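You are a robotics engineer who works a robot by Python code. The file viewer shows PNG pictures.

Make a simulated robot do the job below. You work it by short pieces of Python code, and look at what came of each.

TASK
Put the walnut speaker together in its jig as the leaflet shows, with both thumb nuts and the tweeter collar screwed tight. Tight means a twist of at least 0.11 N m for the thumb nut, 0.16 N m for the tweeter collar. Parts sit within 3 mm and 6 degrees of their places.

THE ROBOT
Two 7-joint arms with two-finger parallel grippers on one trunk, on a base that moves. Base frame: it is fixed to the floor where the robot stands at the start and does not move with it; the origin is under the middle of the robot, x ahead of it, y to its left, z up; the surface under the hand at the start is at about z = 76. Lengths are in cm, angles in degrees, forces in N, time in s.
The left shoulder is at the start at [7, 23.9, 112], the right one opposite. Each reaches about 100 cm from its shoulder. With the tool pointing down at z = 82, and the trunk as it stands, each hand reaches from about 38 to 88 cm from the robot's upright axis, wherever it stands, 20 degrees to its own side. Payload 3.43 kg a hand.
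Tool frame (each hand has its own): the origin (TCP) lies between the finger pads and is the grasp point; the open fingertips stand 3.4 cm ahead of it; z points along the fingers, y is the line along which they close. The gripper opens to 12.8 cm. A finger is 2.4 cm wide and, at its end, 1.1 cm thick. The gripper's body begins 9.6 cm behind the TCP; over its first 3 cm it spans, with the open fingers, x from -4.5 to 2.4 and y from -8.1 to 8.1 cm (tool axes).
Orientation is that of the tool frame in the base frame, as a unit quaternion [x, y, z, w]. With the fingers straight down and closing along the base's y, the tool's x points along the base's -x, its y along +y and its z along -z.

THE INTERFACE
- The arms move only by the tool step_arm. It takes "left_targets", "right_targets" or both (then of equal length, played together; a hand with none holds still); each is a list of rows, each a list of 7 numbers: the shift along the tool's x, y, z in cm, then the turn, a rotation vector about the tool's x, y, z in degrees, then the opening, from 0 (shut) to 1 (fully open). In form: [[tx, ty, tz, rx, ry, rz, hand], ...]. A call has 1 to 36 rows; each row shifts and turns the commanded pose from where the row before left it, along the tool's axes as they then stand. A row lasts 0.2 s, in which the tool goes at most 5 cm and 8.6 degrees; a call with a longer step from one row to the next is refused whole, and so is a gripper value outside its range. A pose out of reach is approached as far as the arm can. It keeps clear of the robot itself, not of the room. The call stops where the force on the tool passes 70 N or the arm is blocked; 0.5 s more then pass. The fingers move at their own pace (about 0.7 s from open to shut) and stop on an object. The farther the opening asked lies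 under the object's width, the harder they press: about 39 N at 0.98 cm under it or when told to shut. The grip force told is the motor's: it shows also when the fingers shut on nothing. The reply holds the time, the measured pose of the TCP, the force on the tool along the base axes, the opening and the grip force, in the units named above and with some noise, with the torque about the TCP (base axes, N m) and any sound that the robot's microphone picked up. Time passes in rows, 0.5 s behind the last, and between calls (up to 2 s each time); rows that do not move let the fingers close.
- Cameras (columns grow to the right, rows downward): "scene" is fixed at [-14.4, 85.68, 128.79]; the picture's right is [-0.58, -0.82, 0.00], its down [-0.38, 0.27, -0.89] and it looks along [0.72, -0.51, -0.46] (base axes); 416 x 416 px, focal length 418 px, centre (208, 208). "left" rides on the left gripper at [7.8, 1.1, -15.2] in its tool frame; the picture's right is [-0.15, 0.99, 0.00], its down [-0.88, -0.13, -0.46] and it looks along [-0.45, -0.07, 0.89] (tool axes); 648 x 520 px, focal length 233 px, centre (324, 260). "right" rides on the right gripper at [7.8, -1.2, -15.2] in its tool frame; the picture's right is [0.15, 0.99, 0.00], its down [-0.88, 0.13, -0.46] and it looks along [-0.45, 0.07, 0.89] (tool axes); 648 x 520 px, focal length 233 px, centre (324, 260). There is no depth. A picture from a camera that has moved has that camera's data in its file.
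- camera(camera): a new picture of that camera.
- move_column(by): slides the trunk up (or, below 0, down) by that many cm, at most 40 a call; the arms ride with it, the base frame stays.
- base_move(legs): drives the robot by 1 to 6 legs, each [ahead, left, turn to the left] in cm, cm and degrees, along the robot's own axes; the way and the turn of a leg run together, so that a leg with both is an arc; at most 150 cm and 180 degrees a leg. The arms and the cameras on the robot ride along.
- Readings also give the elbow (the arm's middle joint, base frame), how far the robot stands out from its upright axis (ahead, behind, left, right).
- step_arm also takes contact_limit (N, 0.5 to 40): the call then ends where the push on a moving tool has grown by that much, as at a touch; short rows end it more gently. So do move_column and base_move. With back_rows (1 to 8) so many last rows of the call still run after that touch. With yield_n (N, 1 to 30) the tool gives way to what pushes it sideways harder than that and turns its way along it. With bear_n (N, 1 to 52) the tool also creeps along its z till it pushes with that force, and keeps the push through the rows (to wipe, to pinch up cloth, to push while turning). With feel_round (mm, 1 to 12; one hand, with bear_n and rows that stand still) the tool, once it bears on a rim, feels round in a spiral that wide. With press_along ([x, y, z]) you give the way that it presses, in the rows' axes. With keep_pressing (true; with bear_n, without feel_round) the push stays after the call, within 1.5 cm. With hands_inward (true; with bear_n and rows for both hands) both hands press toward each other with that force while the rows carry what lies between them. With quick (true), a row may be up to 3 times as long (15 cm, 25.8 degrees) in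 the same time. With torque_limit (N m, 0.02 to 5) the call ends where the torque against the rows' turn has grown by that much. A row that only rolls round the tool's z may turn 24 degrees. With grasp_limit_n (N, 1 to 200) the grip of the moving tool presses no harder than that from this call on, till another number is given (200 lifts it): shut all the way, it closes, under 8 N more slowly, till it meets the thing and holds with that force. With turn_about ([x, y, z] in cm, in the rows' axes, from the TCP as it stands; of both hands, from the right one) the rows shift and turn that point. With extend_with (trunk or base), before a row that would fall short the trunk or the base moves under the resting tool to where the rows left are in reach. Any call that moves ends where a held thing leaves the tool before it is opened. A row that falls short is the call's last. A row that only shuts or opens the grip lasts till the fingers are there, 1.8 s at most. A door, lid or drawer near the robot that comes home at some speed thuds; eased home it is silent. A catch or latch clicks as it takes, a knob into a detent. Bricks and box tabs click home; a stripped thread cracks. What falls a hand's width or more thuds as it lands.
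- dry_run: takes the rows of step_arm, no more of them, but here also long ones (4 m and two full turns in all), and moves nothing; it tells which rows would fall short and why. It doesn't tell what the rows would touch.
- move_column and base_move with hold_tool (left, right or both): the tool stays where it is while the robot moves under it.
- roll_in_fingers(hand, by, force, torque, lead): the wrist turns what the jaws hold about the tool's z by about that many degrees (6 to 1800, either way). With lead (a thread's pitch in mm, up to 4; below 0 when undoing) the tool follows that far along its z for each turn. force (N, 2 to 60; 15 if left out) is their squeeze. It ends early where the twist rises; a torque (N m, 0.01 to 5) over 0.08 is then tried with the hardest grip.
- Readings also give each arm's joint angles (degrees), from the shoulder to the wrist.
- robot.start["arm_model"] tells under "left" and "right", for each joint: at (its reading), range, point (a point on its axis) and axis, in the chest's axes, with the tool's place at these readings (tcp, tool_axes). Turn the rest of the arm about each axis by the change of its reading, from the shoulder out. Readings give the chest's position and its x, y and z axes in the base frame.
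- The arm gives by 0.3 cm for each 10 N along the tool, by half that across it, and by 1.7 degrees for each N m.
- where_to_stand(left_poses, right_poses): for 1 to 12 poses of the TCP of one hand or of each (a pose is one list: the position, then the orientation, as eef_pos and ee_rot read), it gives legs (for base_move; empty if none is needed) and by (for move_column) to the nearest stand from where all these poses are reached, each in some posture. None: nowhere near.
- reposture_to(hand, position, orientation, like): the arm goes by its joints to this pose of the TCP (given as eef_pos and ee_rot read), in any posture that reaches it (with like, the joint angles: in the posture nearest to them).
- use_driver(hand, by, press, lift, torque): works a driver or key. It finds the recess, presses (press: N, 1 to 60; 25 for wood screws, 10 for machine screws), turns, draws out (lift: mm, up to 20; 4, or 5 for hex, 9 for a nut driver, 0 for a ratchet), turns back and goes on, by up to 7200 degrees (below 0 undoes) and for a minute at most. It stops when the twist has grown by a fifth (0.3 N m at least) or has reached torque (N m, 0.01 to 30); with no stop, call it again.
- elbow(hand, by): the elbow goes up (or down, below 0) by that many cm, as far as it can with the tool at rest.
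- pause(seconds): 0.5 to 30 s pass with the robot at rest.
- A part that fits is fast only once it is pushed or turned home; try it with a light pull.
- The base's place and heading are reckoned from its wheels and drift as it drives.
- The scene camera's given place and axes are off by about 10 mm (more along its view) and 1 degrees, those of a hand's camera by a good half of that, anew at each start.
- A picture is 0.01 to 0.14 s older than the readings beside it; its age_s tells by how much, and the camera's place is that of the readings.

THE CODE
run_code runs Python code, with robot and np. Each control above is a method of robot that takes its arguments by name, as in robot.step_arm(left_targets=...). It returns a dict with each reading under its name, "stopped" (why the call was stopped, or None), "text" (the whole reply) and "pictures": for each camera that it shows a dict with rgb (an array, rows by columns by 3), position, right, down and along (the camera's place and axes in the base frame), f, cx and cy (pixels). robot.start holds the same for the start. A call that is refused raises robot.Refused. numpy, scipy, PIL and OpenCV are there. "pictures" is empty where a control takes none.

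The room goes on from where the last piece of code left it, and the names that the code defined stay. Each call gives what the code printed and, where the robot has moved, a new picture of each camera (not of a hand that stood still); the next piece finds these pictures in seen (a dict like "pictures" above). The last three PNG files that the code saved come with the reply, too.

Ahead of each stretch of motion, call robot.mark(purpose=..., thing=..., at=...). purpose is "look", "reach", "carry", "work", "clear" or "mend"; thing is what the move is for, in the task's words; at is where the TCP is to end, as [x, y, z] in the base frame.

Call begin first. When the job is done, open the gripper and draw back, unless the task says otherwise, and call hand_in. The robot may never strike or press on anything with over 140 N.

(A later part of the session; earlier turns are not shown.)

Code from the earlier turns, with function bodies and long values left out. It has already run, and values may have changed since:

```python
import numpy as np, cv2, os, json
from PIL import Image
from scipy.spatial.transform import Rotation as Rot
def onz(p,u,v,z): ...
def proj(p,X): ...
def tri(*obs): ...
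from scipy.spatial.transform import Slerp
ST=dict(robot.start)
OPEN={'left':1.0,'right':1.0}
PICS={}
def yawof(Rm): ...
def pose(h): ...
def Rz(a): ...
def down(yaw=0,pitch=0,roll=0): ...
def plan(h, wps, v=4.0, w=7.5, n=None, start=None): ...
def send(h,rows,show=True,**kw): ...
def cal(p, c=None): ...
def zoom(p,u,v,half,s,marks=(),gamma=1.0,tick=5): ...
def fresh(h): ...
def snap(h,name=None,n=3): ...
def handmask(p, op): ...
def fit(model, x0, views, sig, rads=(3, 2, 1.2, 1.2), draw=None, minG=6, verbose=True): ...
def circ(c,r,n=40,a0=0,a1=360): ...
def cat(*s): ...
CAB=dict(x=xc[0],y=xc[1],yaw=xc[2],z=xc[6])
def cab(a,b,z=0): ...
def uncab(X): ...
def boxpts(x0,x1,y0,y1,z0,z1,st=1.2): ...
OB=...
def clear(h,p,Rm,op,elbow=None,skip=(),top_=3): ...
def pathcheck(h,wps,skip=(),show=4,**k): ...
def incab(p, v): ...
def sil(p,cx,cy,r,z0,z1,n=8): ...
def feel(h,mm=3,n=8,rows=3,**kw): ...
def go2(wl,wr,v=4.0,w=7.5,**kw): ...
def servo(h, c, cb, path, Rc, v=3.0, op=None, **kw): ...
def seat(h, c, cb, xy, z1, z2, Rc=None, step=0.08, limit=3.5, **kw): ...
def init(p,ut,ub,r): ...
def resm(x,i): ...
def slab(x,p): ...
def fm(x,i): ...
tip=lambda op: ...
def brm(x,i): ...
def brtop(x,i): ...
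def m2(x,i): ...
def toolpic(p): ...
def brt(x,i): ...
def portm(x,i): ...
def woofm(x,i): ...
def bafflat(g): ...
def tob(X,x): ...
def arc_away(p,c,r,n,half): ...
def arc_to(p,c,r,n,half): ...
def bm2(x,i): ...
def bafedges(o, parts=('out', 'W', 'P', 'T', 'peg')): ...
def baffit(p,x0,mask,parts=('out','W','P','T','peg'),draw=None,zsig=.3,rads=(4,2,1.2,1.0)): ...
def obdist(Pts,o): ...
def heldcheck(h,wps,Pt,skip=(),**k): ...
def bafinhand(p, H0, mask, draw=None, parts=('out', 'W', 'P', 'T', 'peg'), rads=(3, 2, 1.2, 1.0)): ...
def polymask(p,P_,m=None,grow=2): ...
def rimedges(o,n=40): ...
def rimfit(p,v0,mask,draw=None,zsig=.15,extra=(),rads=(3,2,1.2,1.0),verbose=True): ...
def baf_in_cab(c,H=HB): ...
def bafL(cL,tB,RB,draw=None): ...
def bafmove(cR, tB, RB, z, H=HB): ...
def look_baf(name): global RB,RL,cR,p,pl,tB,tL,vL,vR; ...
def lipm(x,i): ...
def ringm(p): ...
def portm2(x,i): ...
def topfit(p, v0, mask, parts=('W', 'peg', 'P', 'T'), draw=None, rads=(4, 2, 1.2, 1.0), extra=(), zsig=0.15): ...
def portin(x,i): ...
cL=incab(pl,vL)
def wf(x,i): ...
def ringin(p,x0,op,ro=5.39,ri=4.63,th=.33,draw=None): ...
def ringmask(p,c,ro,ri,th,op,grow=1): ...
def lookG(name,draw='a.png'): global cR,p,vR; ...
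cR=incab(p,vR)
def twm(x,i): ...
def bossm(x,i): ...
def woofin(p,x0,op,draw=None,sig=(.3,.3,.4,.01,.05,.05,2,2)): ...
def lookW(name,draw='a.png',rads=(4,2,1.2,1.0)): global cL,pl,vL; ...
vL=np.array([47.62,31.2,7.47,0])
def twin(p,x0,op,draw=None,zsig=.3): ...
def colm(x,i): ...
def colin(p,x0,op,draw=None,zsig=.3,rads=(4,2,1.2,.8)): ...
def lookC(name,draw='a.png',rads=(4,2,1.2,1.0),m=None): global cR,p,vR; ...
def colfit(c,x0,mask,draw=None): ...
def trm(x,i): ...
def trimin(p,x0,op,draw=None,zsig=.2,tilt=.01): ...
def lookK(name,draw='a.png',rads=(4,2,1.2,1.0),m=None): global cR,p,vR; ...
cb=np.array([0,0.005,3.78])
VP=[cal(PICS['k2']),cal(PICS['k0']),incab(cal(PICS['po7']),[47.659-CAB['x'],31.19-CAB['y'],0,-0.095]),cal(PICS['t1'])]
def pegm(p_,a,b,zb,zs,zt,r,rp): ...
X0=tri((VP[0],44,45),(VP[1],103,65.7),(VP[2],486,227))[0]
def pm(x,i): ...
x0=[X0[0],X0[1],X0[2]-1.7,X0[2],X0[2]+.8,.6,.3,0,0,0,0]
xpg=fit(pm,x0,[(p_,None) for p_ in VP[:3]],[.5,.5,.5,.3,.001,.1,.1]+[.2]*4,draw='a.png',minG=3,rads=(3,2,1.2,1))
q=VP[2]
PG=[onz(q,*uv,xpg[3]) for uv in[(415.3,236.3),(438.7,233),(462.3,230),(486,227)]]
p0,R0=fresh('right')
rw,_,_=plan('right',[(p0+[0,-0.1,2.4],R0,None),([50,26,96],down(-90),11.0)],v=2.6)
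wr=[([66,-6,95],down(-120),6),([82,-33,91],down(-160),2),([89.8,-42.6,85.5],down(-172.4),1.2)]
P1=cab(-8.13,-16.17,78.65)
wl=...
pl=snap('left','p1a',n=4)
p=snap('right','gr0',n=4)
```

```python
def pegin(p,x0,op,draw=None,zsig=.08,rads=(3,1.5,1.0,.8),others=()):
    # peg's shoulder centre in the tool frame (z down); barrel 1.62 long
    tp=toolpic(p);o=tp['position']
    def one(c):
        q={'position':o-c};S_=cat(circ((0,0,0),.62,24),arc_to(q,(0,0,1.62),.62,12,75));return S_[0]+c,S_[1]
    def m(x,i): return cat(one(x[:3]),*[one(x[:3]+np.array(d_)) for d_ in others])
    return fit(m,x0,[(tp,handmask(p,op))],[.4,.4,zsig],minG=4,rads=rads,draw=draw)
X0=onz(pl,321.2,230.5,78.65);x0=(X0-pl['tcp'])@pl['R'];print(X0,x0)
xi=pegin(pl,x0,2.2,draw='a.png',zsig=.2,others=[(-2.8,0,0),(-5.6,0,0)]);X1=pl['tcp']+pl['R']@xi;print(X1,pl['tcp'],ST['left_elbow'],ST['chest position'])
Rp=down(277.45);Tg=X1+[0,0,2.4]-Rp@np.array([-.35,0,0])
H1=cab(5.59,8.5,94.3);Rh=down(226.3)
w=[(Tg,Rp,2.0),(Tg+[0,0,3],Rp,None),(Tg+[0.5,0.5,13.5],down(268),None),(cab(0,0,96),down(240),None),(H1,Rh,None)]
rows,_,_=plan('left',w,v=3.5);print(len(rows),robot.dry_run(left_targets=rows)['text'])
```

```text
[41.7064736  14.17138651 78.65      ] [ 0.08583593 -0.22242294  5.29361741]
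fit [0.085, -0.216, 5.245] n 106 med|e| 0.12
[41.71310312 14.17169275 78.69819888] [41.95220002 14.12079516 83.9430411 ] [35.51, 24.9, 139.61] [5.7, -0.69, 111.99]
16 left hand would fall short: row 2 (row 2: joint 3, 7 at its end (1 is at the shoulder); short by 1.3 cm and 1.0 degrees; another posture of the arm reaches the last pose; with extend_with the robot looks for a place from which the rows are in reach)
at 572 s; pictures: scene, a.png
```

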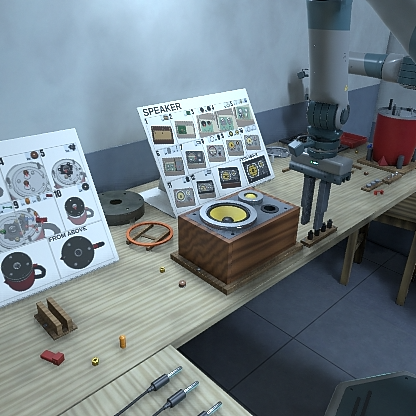

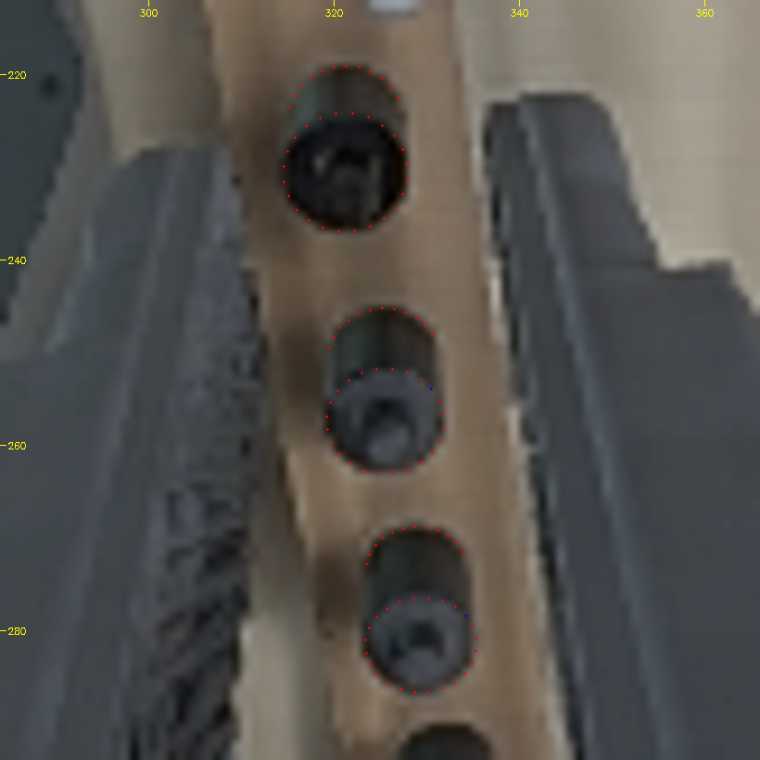

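```python
for yw in(255,245,235,226.3):
    Rp=down(yw);Tg=X1+[0,0,2.4]-Rp@np.array([-.35,0,0])
    w=[(Tg+[0,0,2.2],Rp,2.0),(Tg,Rp,2.0),(Tg+[0,0,3],Rp,None),(Tg+[0.5,0.5,13.5],Rp,None),(cab(0,0,96),Rh,None),(H1,Rh,None)]
    rows,_,_=plan('left',w,v=3.0);print(yw,len(rows),robot.dry_run(left_targets=rows)['text'])
    F=np.vstack([boxpts(-1.2,1.2,*sorted((t*1.0,t*2.1)),2.4,3.4,.2) for t in(-1,1)])@Rp.T+Tg;P2=X1+Rz(7.45)@[0,-2.81,0];print('  to next peg',np.linalg.norm((F-P2)[:,:2],axis=1).min()-.62,clear('left',Tg,Rp,2.0,None,(),2))
```

```text
255 21 every row is in reach
  to next peg 1.1285665084680971 [(3.0, 'fing', 'cN'), (3.0, 'fing', 'cR')]
245 23 every row is in reach
  to next peg 0.9018334065408696 [(2.8, 'fing', 'cN'), (2.8, 'fing', 'cR')]
235 24 every row is in reach
  to next peg 0.6035697630073712 [(2.4, 'fing', 'cN'), (2.4, 'fing', 'cR')]
226.3 25 every row is in reach
  to next peg 0.29693851596978826 [(2.0, 'fing', 'cN'), (2.0, 'fing', 'cR')]
at 572 s; pictures: scene
```

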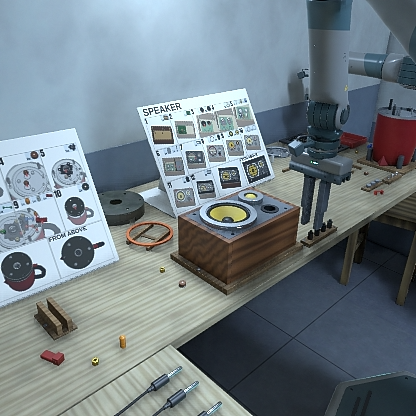

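```python
Rp=down(247);Tg=X1+[0,0,2.4]-Rp@np.array([-.35,0,0])
rows,_,_=plan('left',[(Tg+[0,0,1.9],down(252),2.2),(Tg,Rp,2.2)],v=1.2,start=(pl['tcp'],pl['R']))
r=send('left',rows)
pl=snap('left','p1b',n=4);xi=pegin(pl,[-.35,0,2.4],2.2,draw='a.png');print(pl['R'][:,2],ST['left_elbow'])
def peg_close(xi,want,force=20):
    o=OPEN['left'];d_=np.array(xi)-want
    rows=([[float(d_[0])*.8,float(d_[1])*.9,0,0,0,0,o],[0,0,0,0,0,0,o]] if abs(d_[1])>.06 or abs(d_[0])>.15 else [])+[[0,0,0,0,0,0,0]]
    return send('left',rows,grasp_limit_n=force)
if abs(xi[1])<.4 and abs(xi[2]-2.4)<.3:
    r=peg_close(xi,[-.35,0,2.4])
    pl=snap('left','p1c',n=4);xi=pegin(pl,[xi[0],0,xi[2]],1.15,draw='b.png',zsig=.05);print(pl['tcp'],pl['R'][:,2])
```

```text
t 573.5 stopped: None
  left [41.92, 14.48, 81.25] yaw -113.2 z [-0.004  0.002 -1.   ] F [-0.2, 0.4, -0.3] T [-0.01, -0.01, 0.0] open 2.23 grip 0.1 q [126.9, -8.7, -141.3, 127.5, -82.8, 25.7, 158.0]
fit [-0.355, 0.043, 2.396] n 28 med|e| 0.18
[-0.00358831  0.00408006 -0.99998524] [38.51, 29.36, 135.15]
t 574.3 stopped: None
  left [41.93, 14.51, 81.28] yaw -113.3 z [-0.005  0.004 -1.   ] F [1.2, -0.3, 2.0] T [0.04, -0.01, 0.01] open 1.17 grip 18.4 q [127.0, -8.7, -141.3, 127.5, -82.7, 25.7, 157.9]
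fit [-0.366, 0.02, 2.395] n 15 med|e| 0.04
[41.79990005 14.46351842 81.21035559] [-0.00392582  0.0046578  -0.99998145]
at 574 s; pictures: scene, left, a.png, b.png
```

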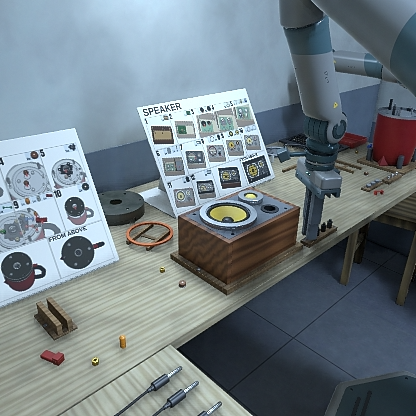

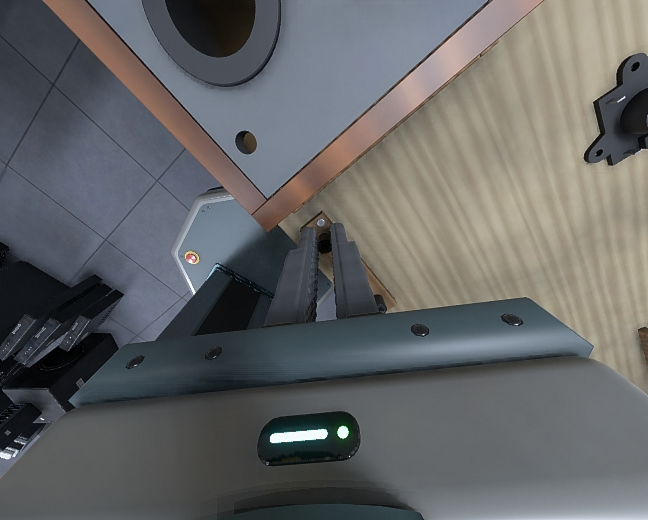

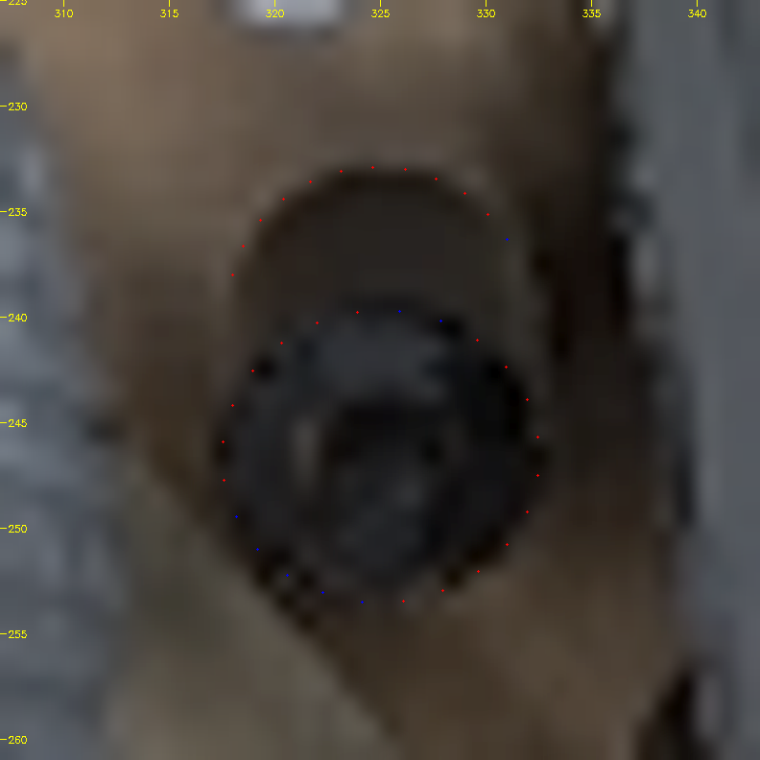

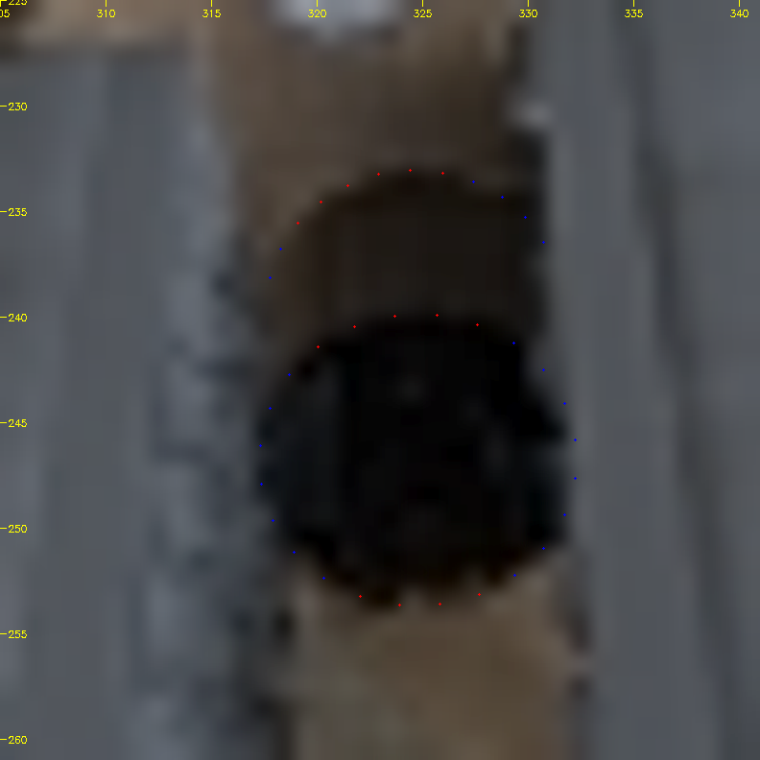

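```python
ZB=86.95
def pegmask(p,c): return polymask(toolpic(p),np.vstack([circ((c[0],c[1],c[2]+z),.66,16)[0] for z in(-.7,1.65)]),handmask(p,1.2),1)
def lookP(name,draw='a.png',rads=(4,2,1.2,1.0),m=None,hole=None):
    global pl,vL,cL
    pl=snap('left',name,n=4);q=incab(pl,vL)
    ex=[circ((-3.59,-5.4,87.15),1.27,16),circ((0,4,87.58),3.804,40),circ((2.2,-5.6,88.2),1.59,16),circ((0,4,88.0),6.02,50),circ((0,4,88.0),4.765,40)]
    vL=topfit(pl,vL,mPg if m is None else m,parts=('peg',),extra=ex,draw=draw,rads=rads);cL=incab(pl,vL);print((cL['tcp']+cL['R']@cb).round(3),cL['R'][:,2].round(4),round(yawof(cL['R']),1))
cs=np.array([-.39,0.015,2.45]);cb=cs+[0,0,1.62]
Rh=down(226.3);hole=(5.59,8.495);Th=cab(*hole,ZB+2.0)-Rh@cb
robot.mark(purpose='carry',thing='grille peg',at=(Th-[0,0,2]).round(1).tolist())
p0,R0=pose('left')
w=[(p0+[0,0,2.0],R0,None),(p0+[0,0,8],R0,None),(p0+[1,2,14.3],down(243),None),(cab(2,2,96),down(231),None),(Th+[0,-0.5,1.6],Rh,None),(Th,Rh,None)]
heldcheck('left',w,np.array([cb+[0,0,1]]),v=3.4);rows,_,_=plan('left',w,v=3.4);t=robot.dry_run(left_targets=rows)['text'];print(t)
if 'every row' in t:
    r=send('left',rows);mPg=pegmask(pl,cs);vL=np.array([47.62,31.2,7.47,0]);lookP('p1d')
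    xi=pegin(pl,cs,1.15,zsig=.001)
    Image.fromarray(zoom(pl,324,238,24,18,marks=[proj(cL,np.array([*hole,ZB]))],gamma=.6)).save('b.png')
```

```text
[('top', (-0.3, 14)), ('cF', (1.5, 14)), ('cL', (2.3, 14)), ('cR', (3.9, 6)), ('cN', (4.0, 6))]
every row is in reach
t 577.7 stopped: None
  left [52.51, 40.72, 93.14] yaw -133.9 z [ 0.003 -0.001 -1.   ] F [-0.3, 0.1, -0.4] T [0.0, 0.01, -0.03] open 1.17 grip 18.4 q [119.8, 34.8, -125.9, 105.3, -70.1, 67.5, 82.9]
fit [47.591, 31.192, 7.28, -0.076] n 94 med|e| 0.24
[ 5.719  8.54  89.101] [ 4.6e-03 -4.0e-04 -1.0e+00] -141.2
fit [-0.379, 0.028, 2.45] n 14 med|e| 0.15
at 578 s; pictures: scene, left, a.png, b.png
```

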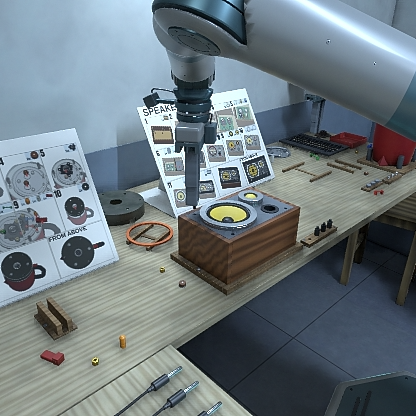

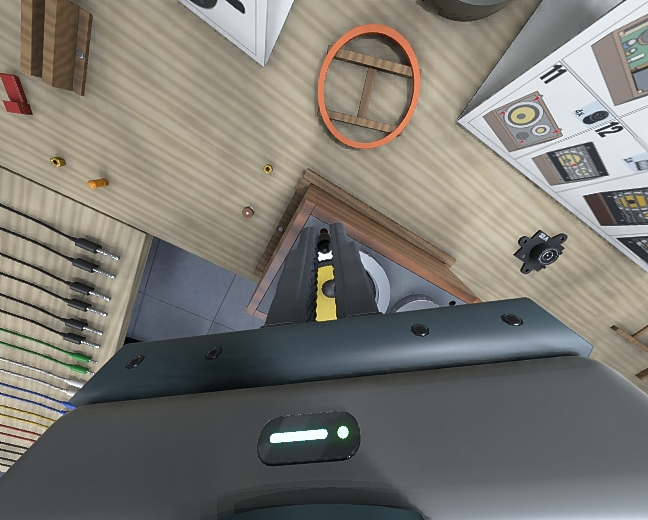

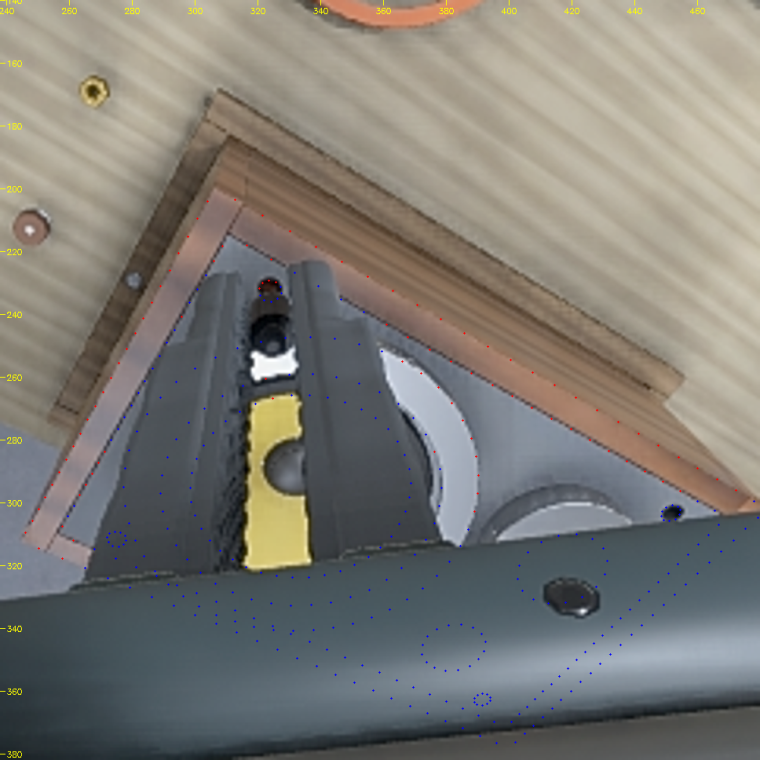

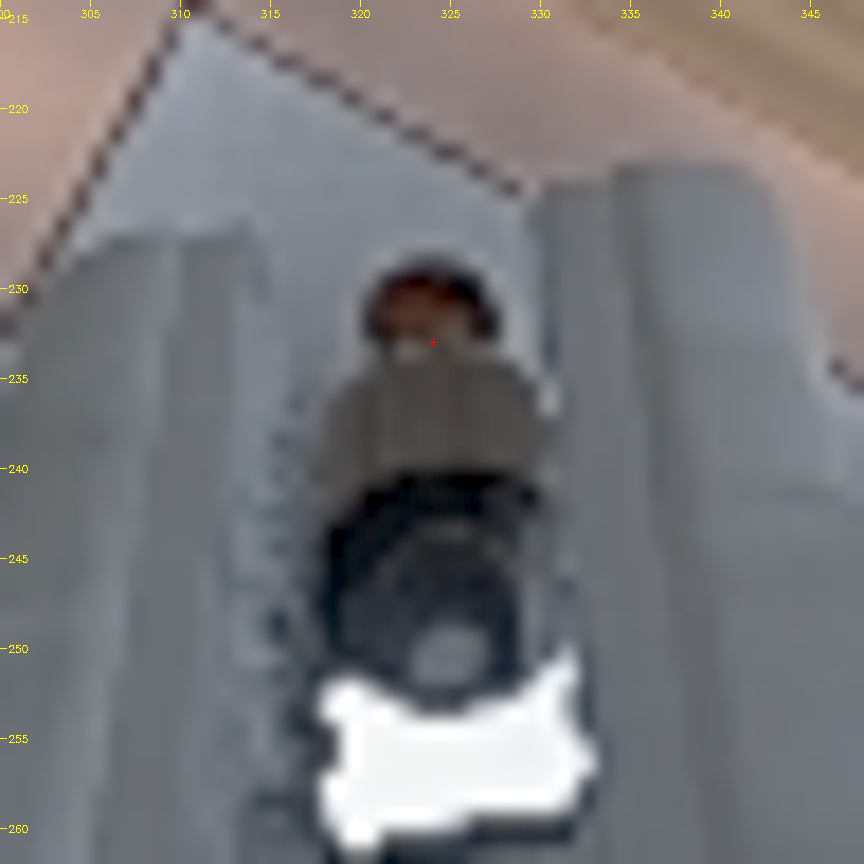

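```python
def peg_insert(name,hole,limit=7):
    global r
    now=cL['tcp']+cL['R']@cb;xy=now[:2]+(np.array(hole)-now[:2])*.8
    Rc=Slerp([0,1],Rot.from_matrix([cL['R'],down(yawof(cL['R']))]))(.6).as_matrix()
    servo('left',cL,cb,[(*xy,ZB+1.25)],Rc,v=0.8)
    lookP(name+'a',rads=(3,1.5,1.0),draw=None);now=cL['tcp']+cL['R']@cb;xy=now[:2]+(np.array(hole)-now[:2])*.8
    r=seat('left',cL,cb,xy,ZB+1.1,ZB-.5,Rc=cL['R'],step=.08,limit=limit)
    lookP(name+'b',rads=(3,1.5,1.0),draw=None)
    Image.fromarray(zoom(pl,324,238,24,18,gamma=.6)).save('b.png')
peg_insert('p1e',hole)
```

```text
t 578.6 stopped: None
  left [52.45, 40.6, 92.26] yaw -133.8 z [ 0.004 -0.    -1.   ] F [-0.7, 0.3, 0.3] T [-0.01, 0.03, 0.0] open 1.17 grip 18.6 q [119.1, 34.8, -126.2, 105.8, -71.0, 66.6, 83.6]
fit [47.627, 31.273, 7.359, -0.028] n 91 med|e| 0.21
[ 5.582  8.414 88.159] [ 0.0042 -0.001  -1.    ] -141.1
t 581.7 stopped: stopped in row 13 (left hand): the force on the tool changed by as much as was asked; the commanded pose now lies on the row's line, as far along as the tool got
  left [52.42, 40.7, 91.56] yaw -133.8 z [ 0.003 -0.001 -1.   ] F [0.2, -0.4, -0.6] T [0.02, -0.02, 0.01] open 1.17 grip 18.6 q [118.4, 34.8, -126.3, 105.6, -71.5, 66.4, 83.6]
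fit [47.704, 31.181, 7.296, -0.035] n 80 med|e| 0.18
[ 5.63   8.534 87.492] [ 0.0021 -0.0014 -1.    ] -141.1
at 582 s; pictures: scene, left, b.png
```

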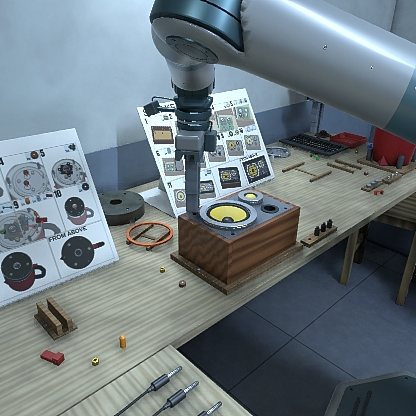

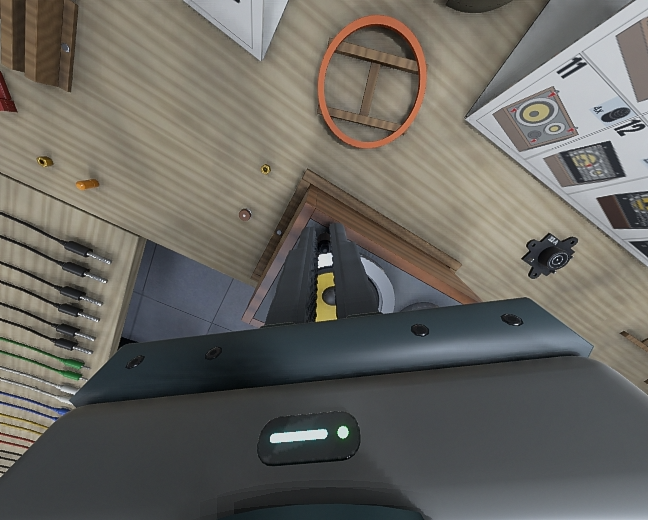

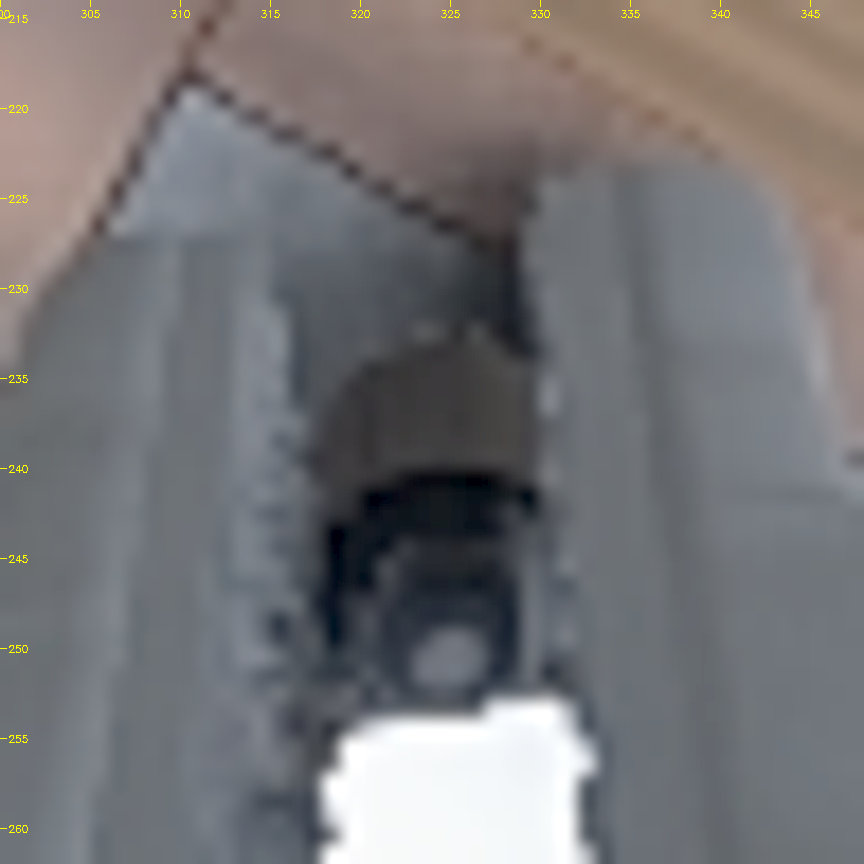

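```python
print(proj(toolpic(pl),np.array([[-1.2,0,3.4],[-1.55,0,3.55]])))
d_=cL['R'].T@np.array([-0.04,-0.04,0])
R0=pose('left')[1]
r=send('left',[[*map(float,d_),0,0,0,0.0]],show=False)
r=feel('left',mm=2,n=10)
print([l for l in r['text'].split('\n') if 'heard' in l])
lookP('p1f',rads=(3,1.5,1.0),draw=None);Image.fromarray(zoom(pl,324,238,24,18,gamma=.6)).save('b.png')
```

```text
[[325.8207355  251.04095131]
 [326.35594201 253.88877262]]
t 598.5 stopped: stopped in row 3 (left hand): it sank and bears again, or is held from two sides; the commanded pose is now the measured one
  left [52.37, 40.75, 91.18] yaw -134.5 z [ 0.01  -0.009 -1.   ] F [0.0, -1.4, -1.2] T [-0.05, -0.01, 0.03] open 1.17 grip 18.6 q [116.9, 35.9, -124.5, 105.9, -72.9, 66.9, 83.6]
['heard: snap', 'stopped in row 3 (left hand): it sank and bears again, or is held from two sides; the commanded pose is now the measured one']
['heard: snap']
fit [47.598, 31.195, 7.24, -0.049] n 81 med|e| 0.22
[ 5.584  8.541 87.064] [ 0.008  -0.0106 -0.9999] -141.6
at 598 s; pictures: scene, left, b.png
```

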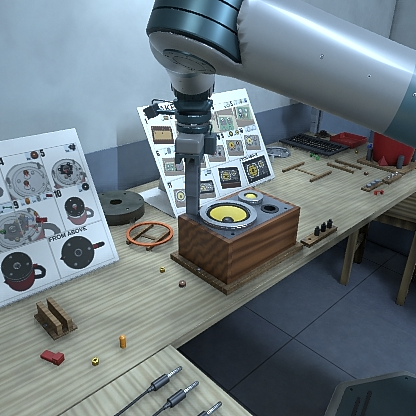

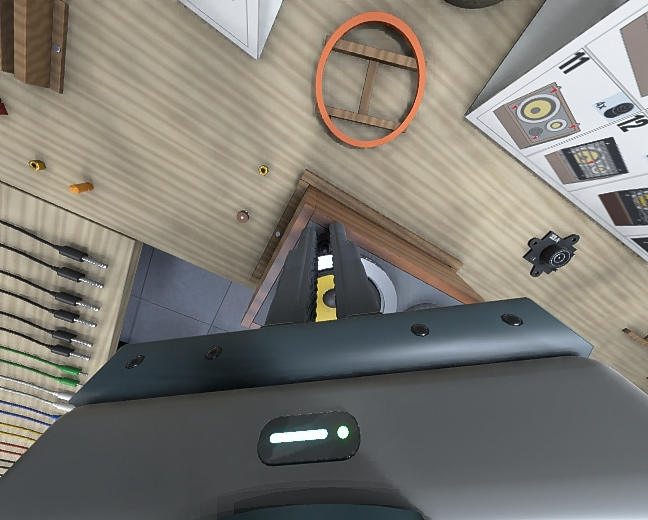

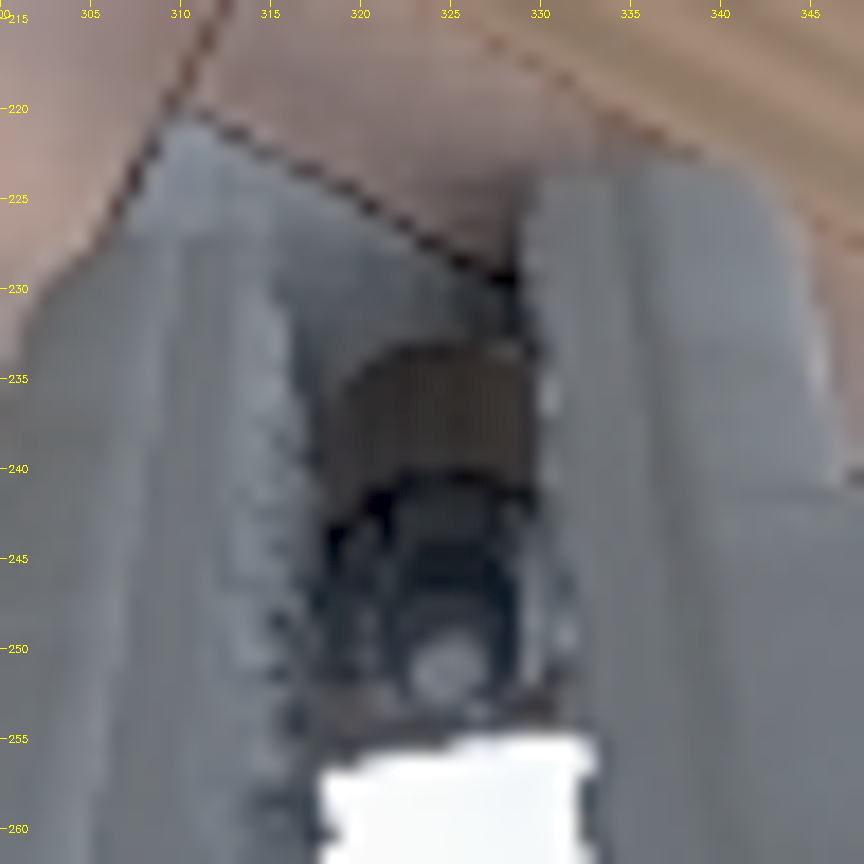

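```python
OB['top']=(cab(0,-0.5,87.4),Rz(7.45),np.array([5,8.5,.9]));OB['peg1']=(cab(5.59,8.5,88.2),.65,1.3,None)
def to_peg(k,xoff,via,name,yaw=127):
    global r,pl,xi,Xk,Rp
    Pk=X1+Rz(7.45)@[0,-2.81*k,0];Rp=down(yaw);Tg=Pk+[0,0,2.4]-Rp@np.array([xoff,0,0])
    p0,R0=fresh('left');o=2.0/12.8
    robot.mark(purpose='clear',thing='grille peg',at=(p0+[0,0,3]).round(1).tolist())
    r=send('left',[[0,0,0,0,0,0,o]]*2+[[0,0,-.8,0,0,0,o],[0,0,-1.4,0,0,0,o],[0,0,-.8,0,0,0,o]],show=False)
    robot.mark(purpose='reach',thing='grille peg',at=Tg.round(1).tolist())
    w=via+[(Tg+[0,0.3,9],Rp,2.2),(Tg+[0,0,2.6],Rp,2.2)]
    fresh('left');rows,_,_=plan('left',w,v=3.8);t=robot.dry_run(left_targets=rows)['text'];pathcheck('left',w,v=3.8,show=2)
    if 'every row' not in t: return False
    r=send('left',rows)
    pl=snap('left',name,n=4);d_=pl['R'].T@Rz(7.45)@[0,-2.81,0]
    xi=pegin(pl,(Pk-pl['tcp'])@pl['R'],2.2,draw='a.png',zsig=.1,rads=(4,2,1.2,.8),others=[d_*j for j in range(1,4-k)]);Xk=pl['tcp']+pl['R']@xi;print(Xk,pl['tcp'],ST['left_elbow'])
    return True
to_peg(1,.35,[(cab(0,-4,95.2),down(175),None),(cab(-6.5,-16,94),down(135),None)],'p2a')
```

```text
17 rows; ik 0 [  97.   10. -104.  126.  -92.   76.   40.] every row is in reach
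    ((1.2, 'fing', 'peg1'), 0, [52.0, 40.0, 94.0])
    ((1.4, 'fing', 'peg1'), 1, [52.0, 39.0, 94.0])
t 604.1 stopped: None
  left [42.16, 11.49, 83.96] yaw 127.2 z [ 0.001 -0.003 -1.   ] F [-0.4, -0.3, 0.4] T [-0.05, 0.0, 0.01] open 2.11 grip 0.1 q [106.7, 6.9, -113.9, 126.7, -89.3, 62.7, 41.3]
fit [0.101, 0.053, 5.2] n 99 med|e| 0.21
[41.99532254 11.36795418 78.70505581] [41.97123236 11.50086777 83.90429457] [40.62, 41.94, 123.11]
at 604 s; pictures: scene, left, a.png
```

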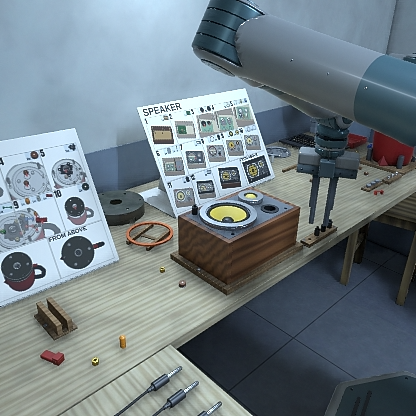

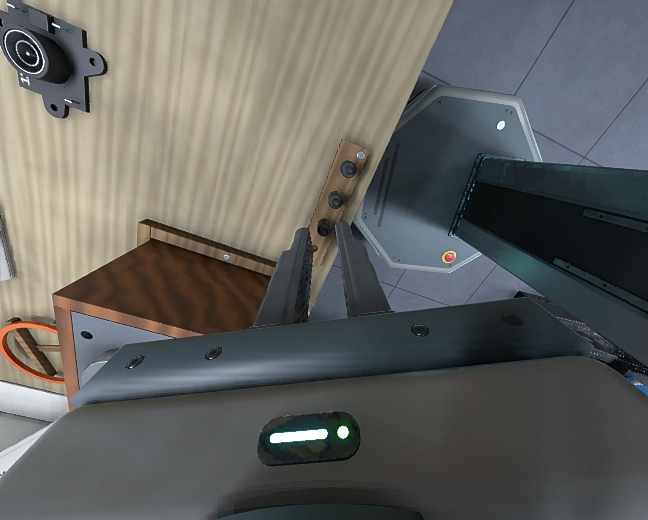

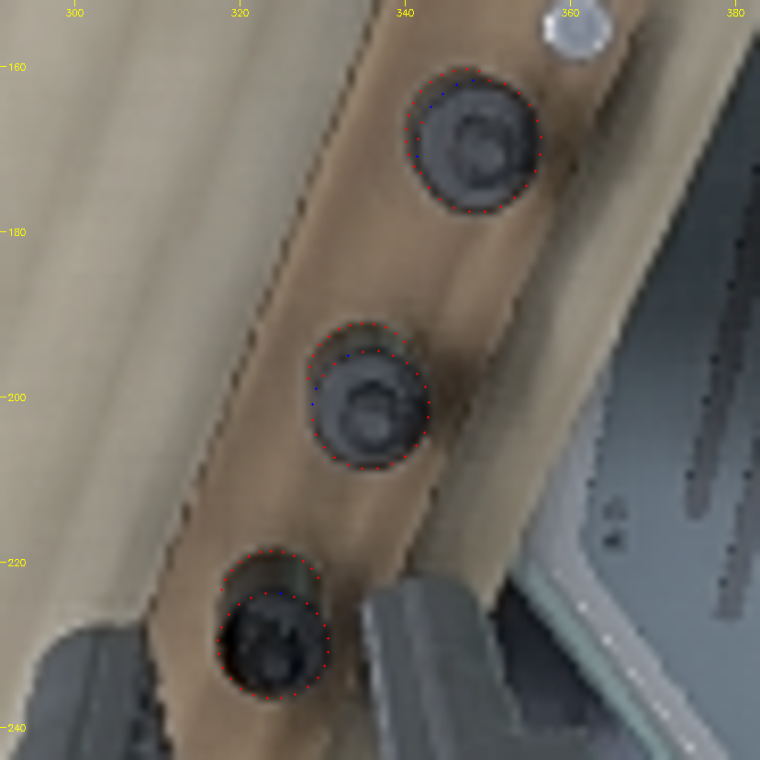

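```python
def peg_pick(xoff,name):
    global r,pl,xi,cs,cb
    Tg=Xk+[0,0,2.4]-Rp@np.array([xoff,0,0])
    rows,_,_=plan('left',[(Tg,Rp,2.1)],v=1.1,start=(pl['tcp'],pl['R']));r=send('left',rows)
    pl=snap('left',name+'b',n=4);xi=pegin(pl,[xoff,0,2.42],2.1,zsig=.04)
    if not(abs(xi[1])<.35 and abs(xi[2]-2.4)<.3): return False
    r=peg_close(xi,[xoff,0,2.4])
    pl=snap('left',name+'c',n=4);xi=pegin(pl,[xi[0],0,2.45],1.15,draw='b.png',zsig=.001);cs=np.array([xi[0],0.015,2.45]);cb=cs+[0,0,1.62]
    return ST['left_opening']>1.0
def peg_carry(hole,yaw,via,name):
    global r,mPg,vL,xi
    Rh=down(yaw);Th=cab(*hole,ZB+2.0)-Rh@cb
    robot.mark(purpose='carry',thing='grille peg',at=(Th-[0,0,2]).round(1).tolist())
    p0,R0=pose('left')
    w=[(p0+[0,0,2.0],R0,None),(p0+[0,0.3,8],R0,None)]+via+[(Th+[0,-0.5,1.6],Rh,None),(Th,Rh,None)]
    heldcheck('left',w,np.array([cb+[0,0,.8]]),v=3.4);rows,_,_=plan('left',w,v=3.4);t=robot.dry_run(left_targets=rows)['text']
    if 'every row' not in t: print(t);return False
    r=send('left',rows);mPg=pegmask(pl,cs);vL=np.array([47.65,31.2,7.42,0]);lookP(name+'d')
    xi=pegin(pl,cs,1.15,zsig=.001)
    Image.fromarray(zoom(pl,324,232,24,18,marks=[proj(cL,np.array([*hole,86.87]))],gamma=.6)).save('c.png');return True
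hole=(-5.59,8.495)
if peg_pick(.35,'p2'): peg_carry(hole,148.6,[(cab(-7.5,-14,95),down(131),None),(cab(-6,2,95.6),down(144),None)],'p2')
```

```text
t 605.3 stopped: None
  left [41.9, 11.73, 81.06] yaw 126.8 z [ 0.003  0.005 -1.   ] F [-0.8, 0.0, -0.5] T [0.0, 0.04, 0.0] open 2.11 grip 0.2 q [103.8, 6.0, -116.3, 126.3, -93.7, 62.3, 42.9]
fit [0.358, -0.057, 2.411] n 35 med|e| 0.32
t 606.6 stopped: None
  left [41.82, 11.65, 81.15] yaw 126.8 z [ 0.003  0.005 -1.   ] F [0.1, -0.5, -0.4] T [-0.03, -0.03, 0.05] open 1.18 grip 16.3 q [103.8, 6.1, -116.2, 126.4, -93.7, 62.3, 42.8]
fit [0.346, 0.043, 2.45] n 14 med|e| 0.24
[('top', (0.8, 12)), ('cN', (1.6, 12)), ('cL', (2.4, 12)), ('cR', (3.6, 5)), ('peg1', (10.5, 12))]
t 609.8 stopped: None
  left [40.91, 39.15, 93.2] yaw 148.7 z [ 0.004 -0.001 -1.   ] F [0.0, -0.7, 0.6] T [0.0, -0.04, -0.03] open 1.18 grip 19.2 q [116.7, 48.6, -115.9, 127.0, -79.3, 75.3, 19.6]
fit [47.425, 31.358, 7.387, 0.006] n 281 med|e| 0.27
[-5.438  8.434 89.05 ] [ 0.0025 -0.0012 -1.    ] 141.2
fit [0.337, -0.025, 2.45] n 11 med|e| 0.25
at 610 s; pictures: scene, left, b.png, a.png, c.png
```

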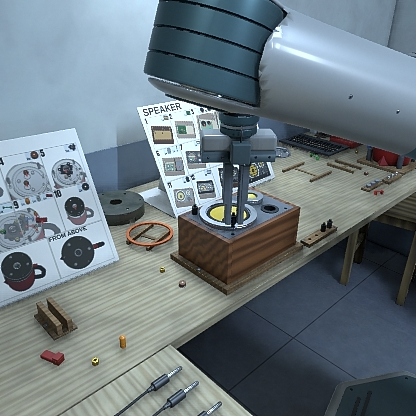

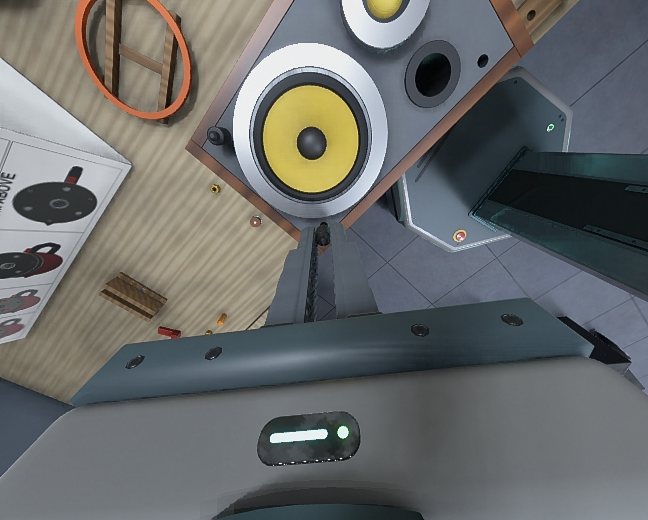

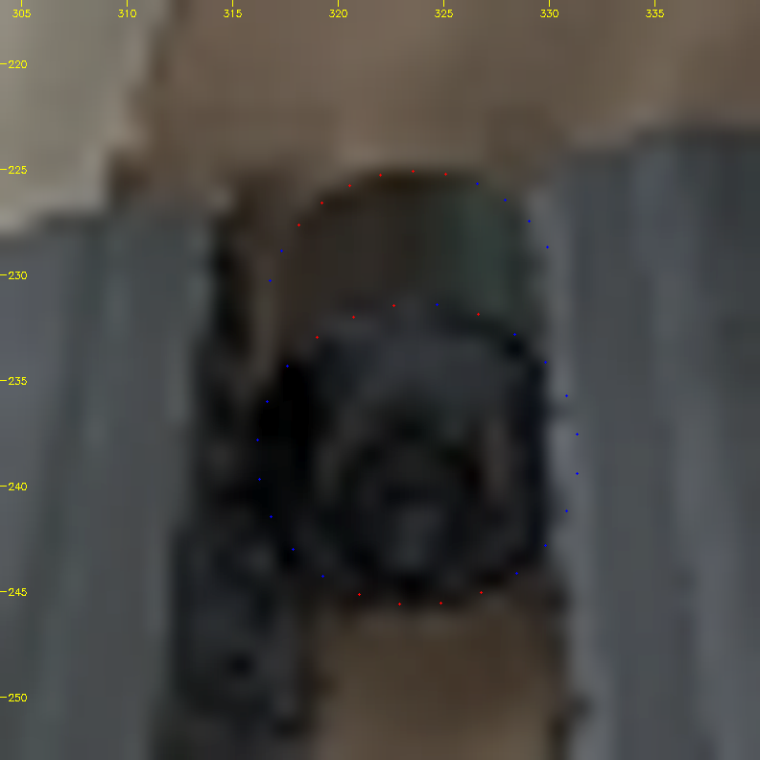

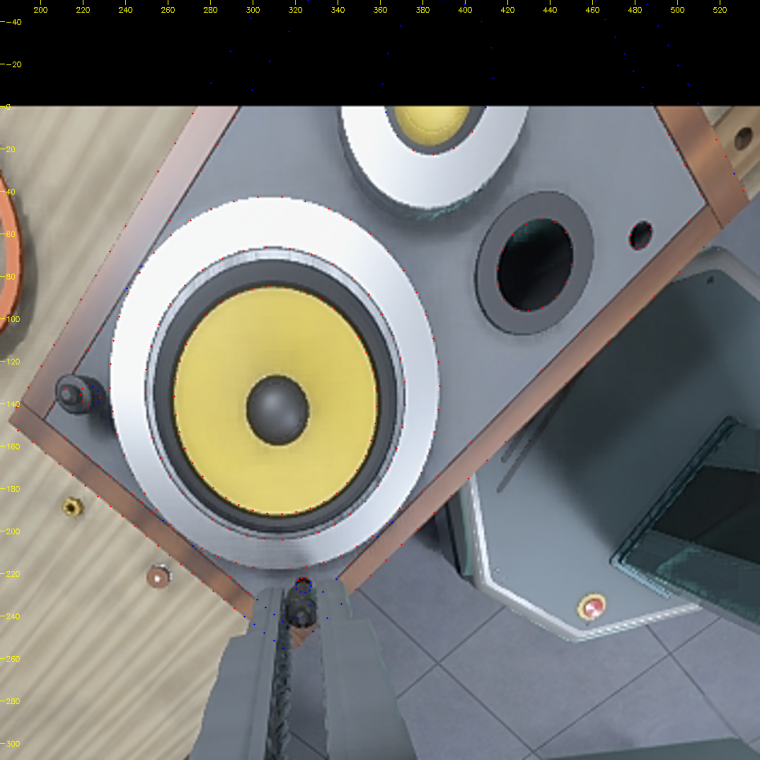

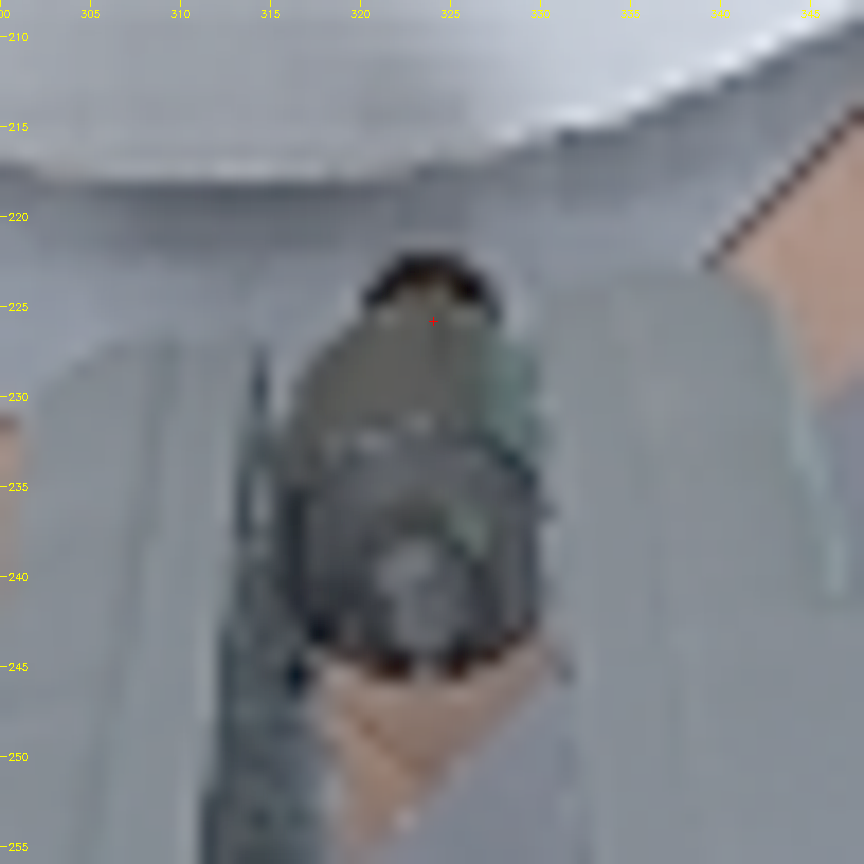

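```python
cb=np.array([0.342,0.0,4.07])
peg_insert('p2e',hole,limit=10)
```

```text
t 610.8 stopped: None
  left [40.78, 39.16, 92.22] yaw 148.7 z [ 0.004 -0.001 -1.   ] F [-0.8, 0.4, 0.9] T [0.02, -0.04, -0.02] open 1.18 grip 19.0 q [115.8, 48.6, -116.2, 127.4, -80.5, 74.7, 20.2]
fit [47.571, 31.431, 7.47, 0.066] n 271 med|e| 0.28
[-5.57   8.441 88.173] [ 0.002 -0.003 -1.   ] 141.2
t 615.2 stopped: stopped in row 20 (left hand): the force on the tool changed by as much as was asked; the commanded pose now lies on the row's line, as far along as the tool got
  left [40.79, 39.38, 91.17] yaw 148.7 z [ 0.001 -0.002 -1.   ] F [-1.0, 1.4, 2.4] T [0.02, 0.06, 0.0] open 1.18 grip 19.3 q [115.7, 48.4, -117.8, 127.4, -81.3, 73.4, 20.1]
fit [47.546, 31.395, 7.384, -0.066] n 262 med|e| 0.28
[-5.606  8.554 87.161] [ 0.0035 -0.0022 -1.    ] 141.2
at 615 s; pictures: scene, left, b.png
```

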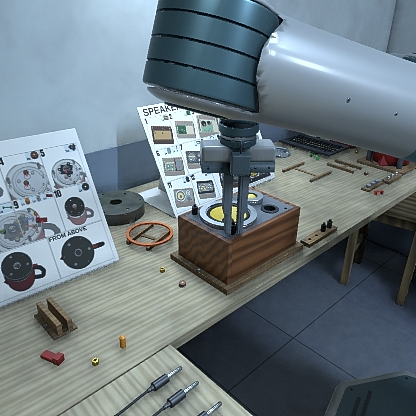

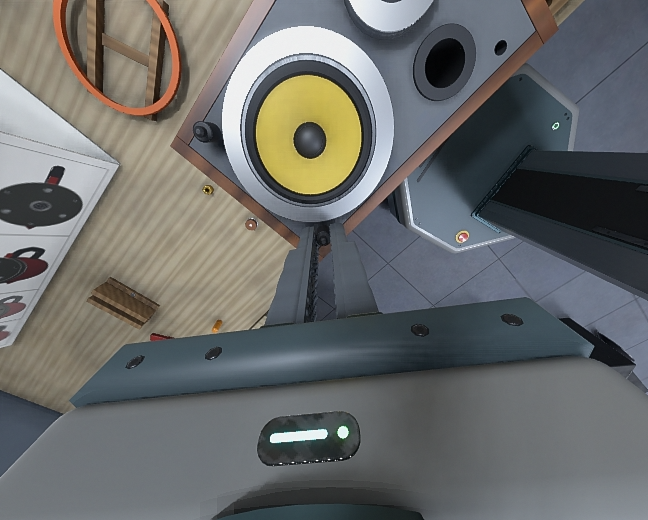

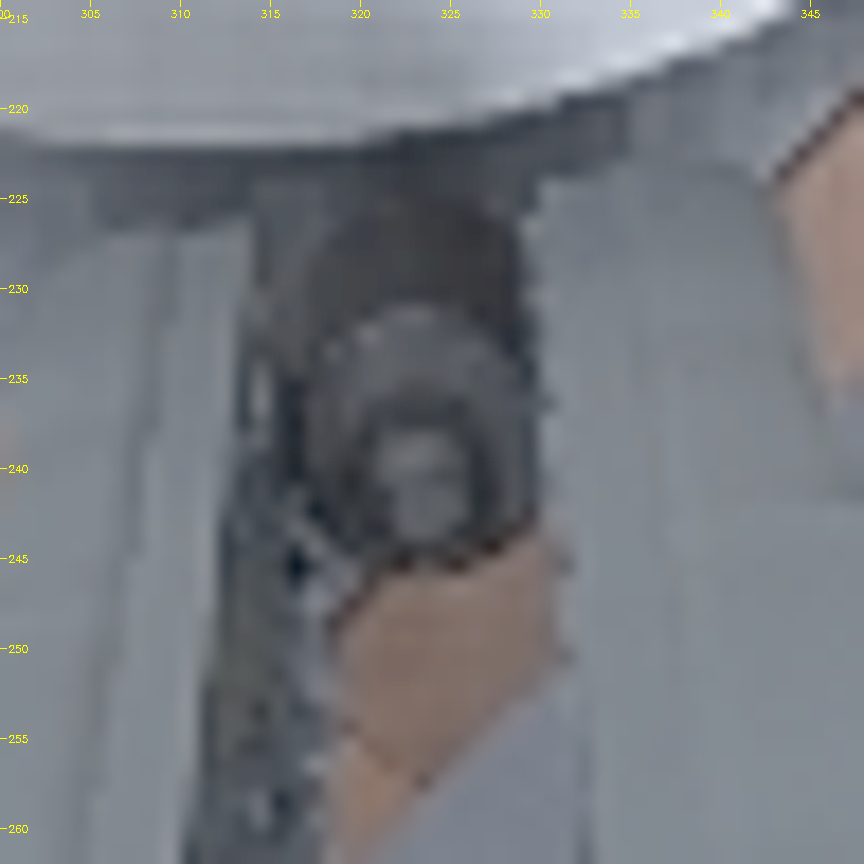

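```python
print([l for l in r['text'].split('\n') if 'heard' in l])
r=send('left',[[0,0,0,0,0,0,0.0]]*6,bear_n=13);print([l for l in r['text'].split('\n') if 'heard' in l or 'mean' in l])
lookP('p2f',rads=(3,1.5,1.0),draw=None);xi=pegin(pl,cs,1.15,zsig=.001)
```

```text
[]
t 616.5 stopped: None
  left [40.79, 39.3, 91.06] yaw 148.6 z [-0.001  0.004 -1.   ] F [-2.0, 2.4, 8.7] T [0.1, 0.09, 0.01] open 1.18 grip 19.3 q [115.3, 48.1, -117.9, 127.4, -81.8, 73.4, 20.5]
['left_mean force: [-1.9, 3.45, 8.83]', 'right_mean force: [0.11, -0.07, -0.09]']
fit [47.628, 31.477, 7.382, 0.005] n 259 med|e| 0.28
[-5.605  8.545 86.917] [ 0.0011  0.0038 -1.    ] 141.3
fit [0.365, 0.081, 2.45] n 13 med|e| 0.18
at 617 s; pictures: scene
```

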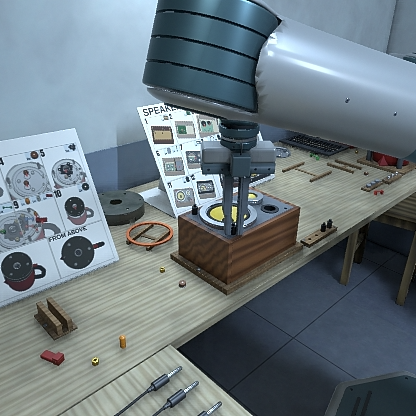

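```python
r=send('left',[[0,0,0,0,0,0,0.0]]*10,bear_n=16);print([l for l in r['text'].split('\n') if 'heard' in l or 'mean' in l])
lookP('p2g',rads=(3,1.5,1.0),draw=None);xi=pegin(pl,cs,1.15,zsig=.001)
Image.fromarray(zoom(pl,324,238,24,18,gamma=.6)).save('b.png')
S=snap('scene',n=4);Image.fromarray(zoom(S,225,220,40,12,tick=10,gamma=.7)).save('a.png')
```

```text
t 618.8 stopped: None
  left [40.8, 39.33, 90.89] yaw 148.6 z [ 0.002  0.001 -1.   ] F [-2.4, 4.0, 16.7] T [0.13, 0.05, -0.04] open 1.18 grip 18.7 q [115.0, 48.2, -117.8, 127.4, -82.2, 73.3, 20.6]
['left_mean force: [-2.31, 3.83, 14.01]', 'right_mean force: [-0.03, 0.2, -0.05]', 'heard: snap']
fit [47.598, 31.409, 7.393, -0.036] n 255 med|e| 0.27
[-5.607  8.531 86.715] [ 0.0063  0.0027 -1.    ] 141.3
fit [0.34, 0.039, 2.45] n 11 med|e| 0.30
at 619 s; pictures: scene, b.png, a.png
```

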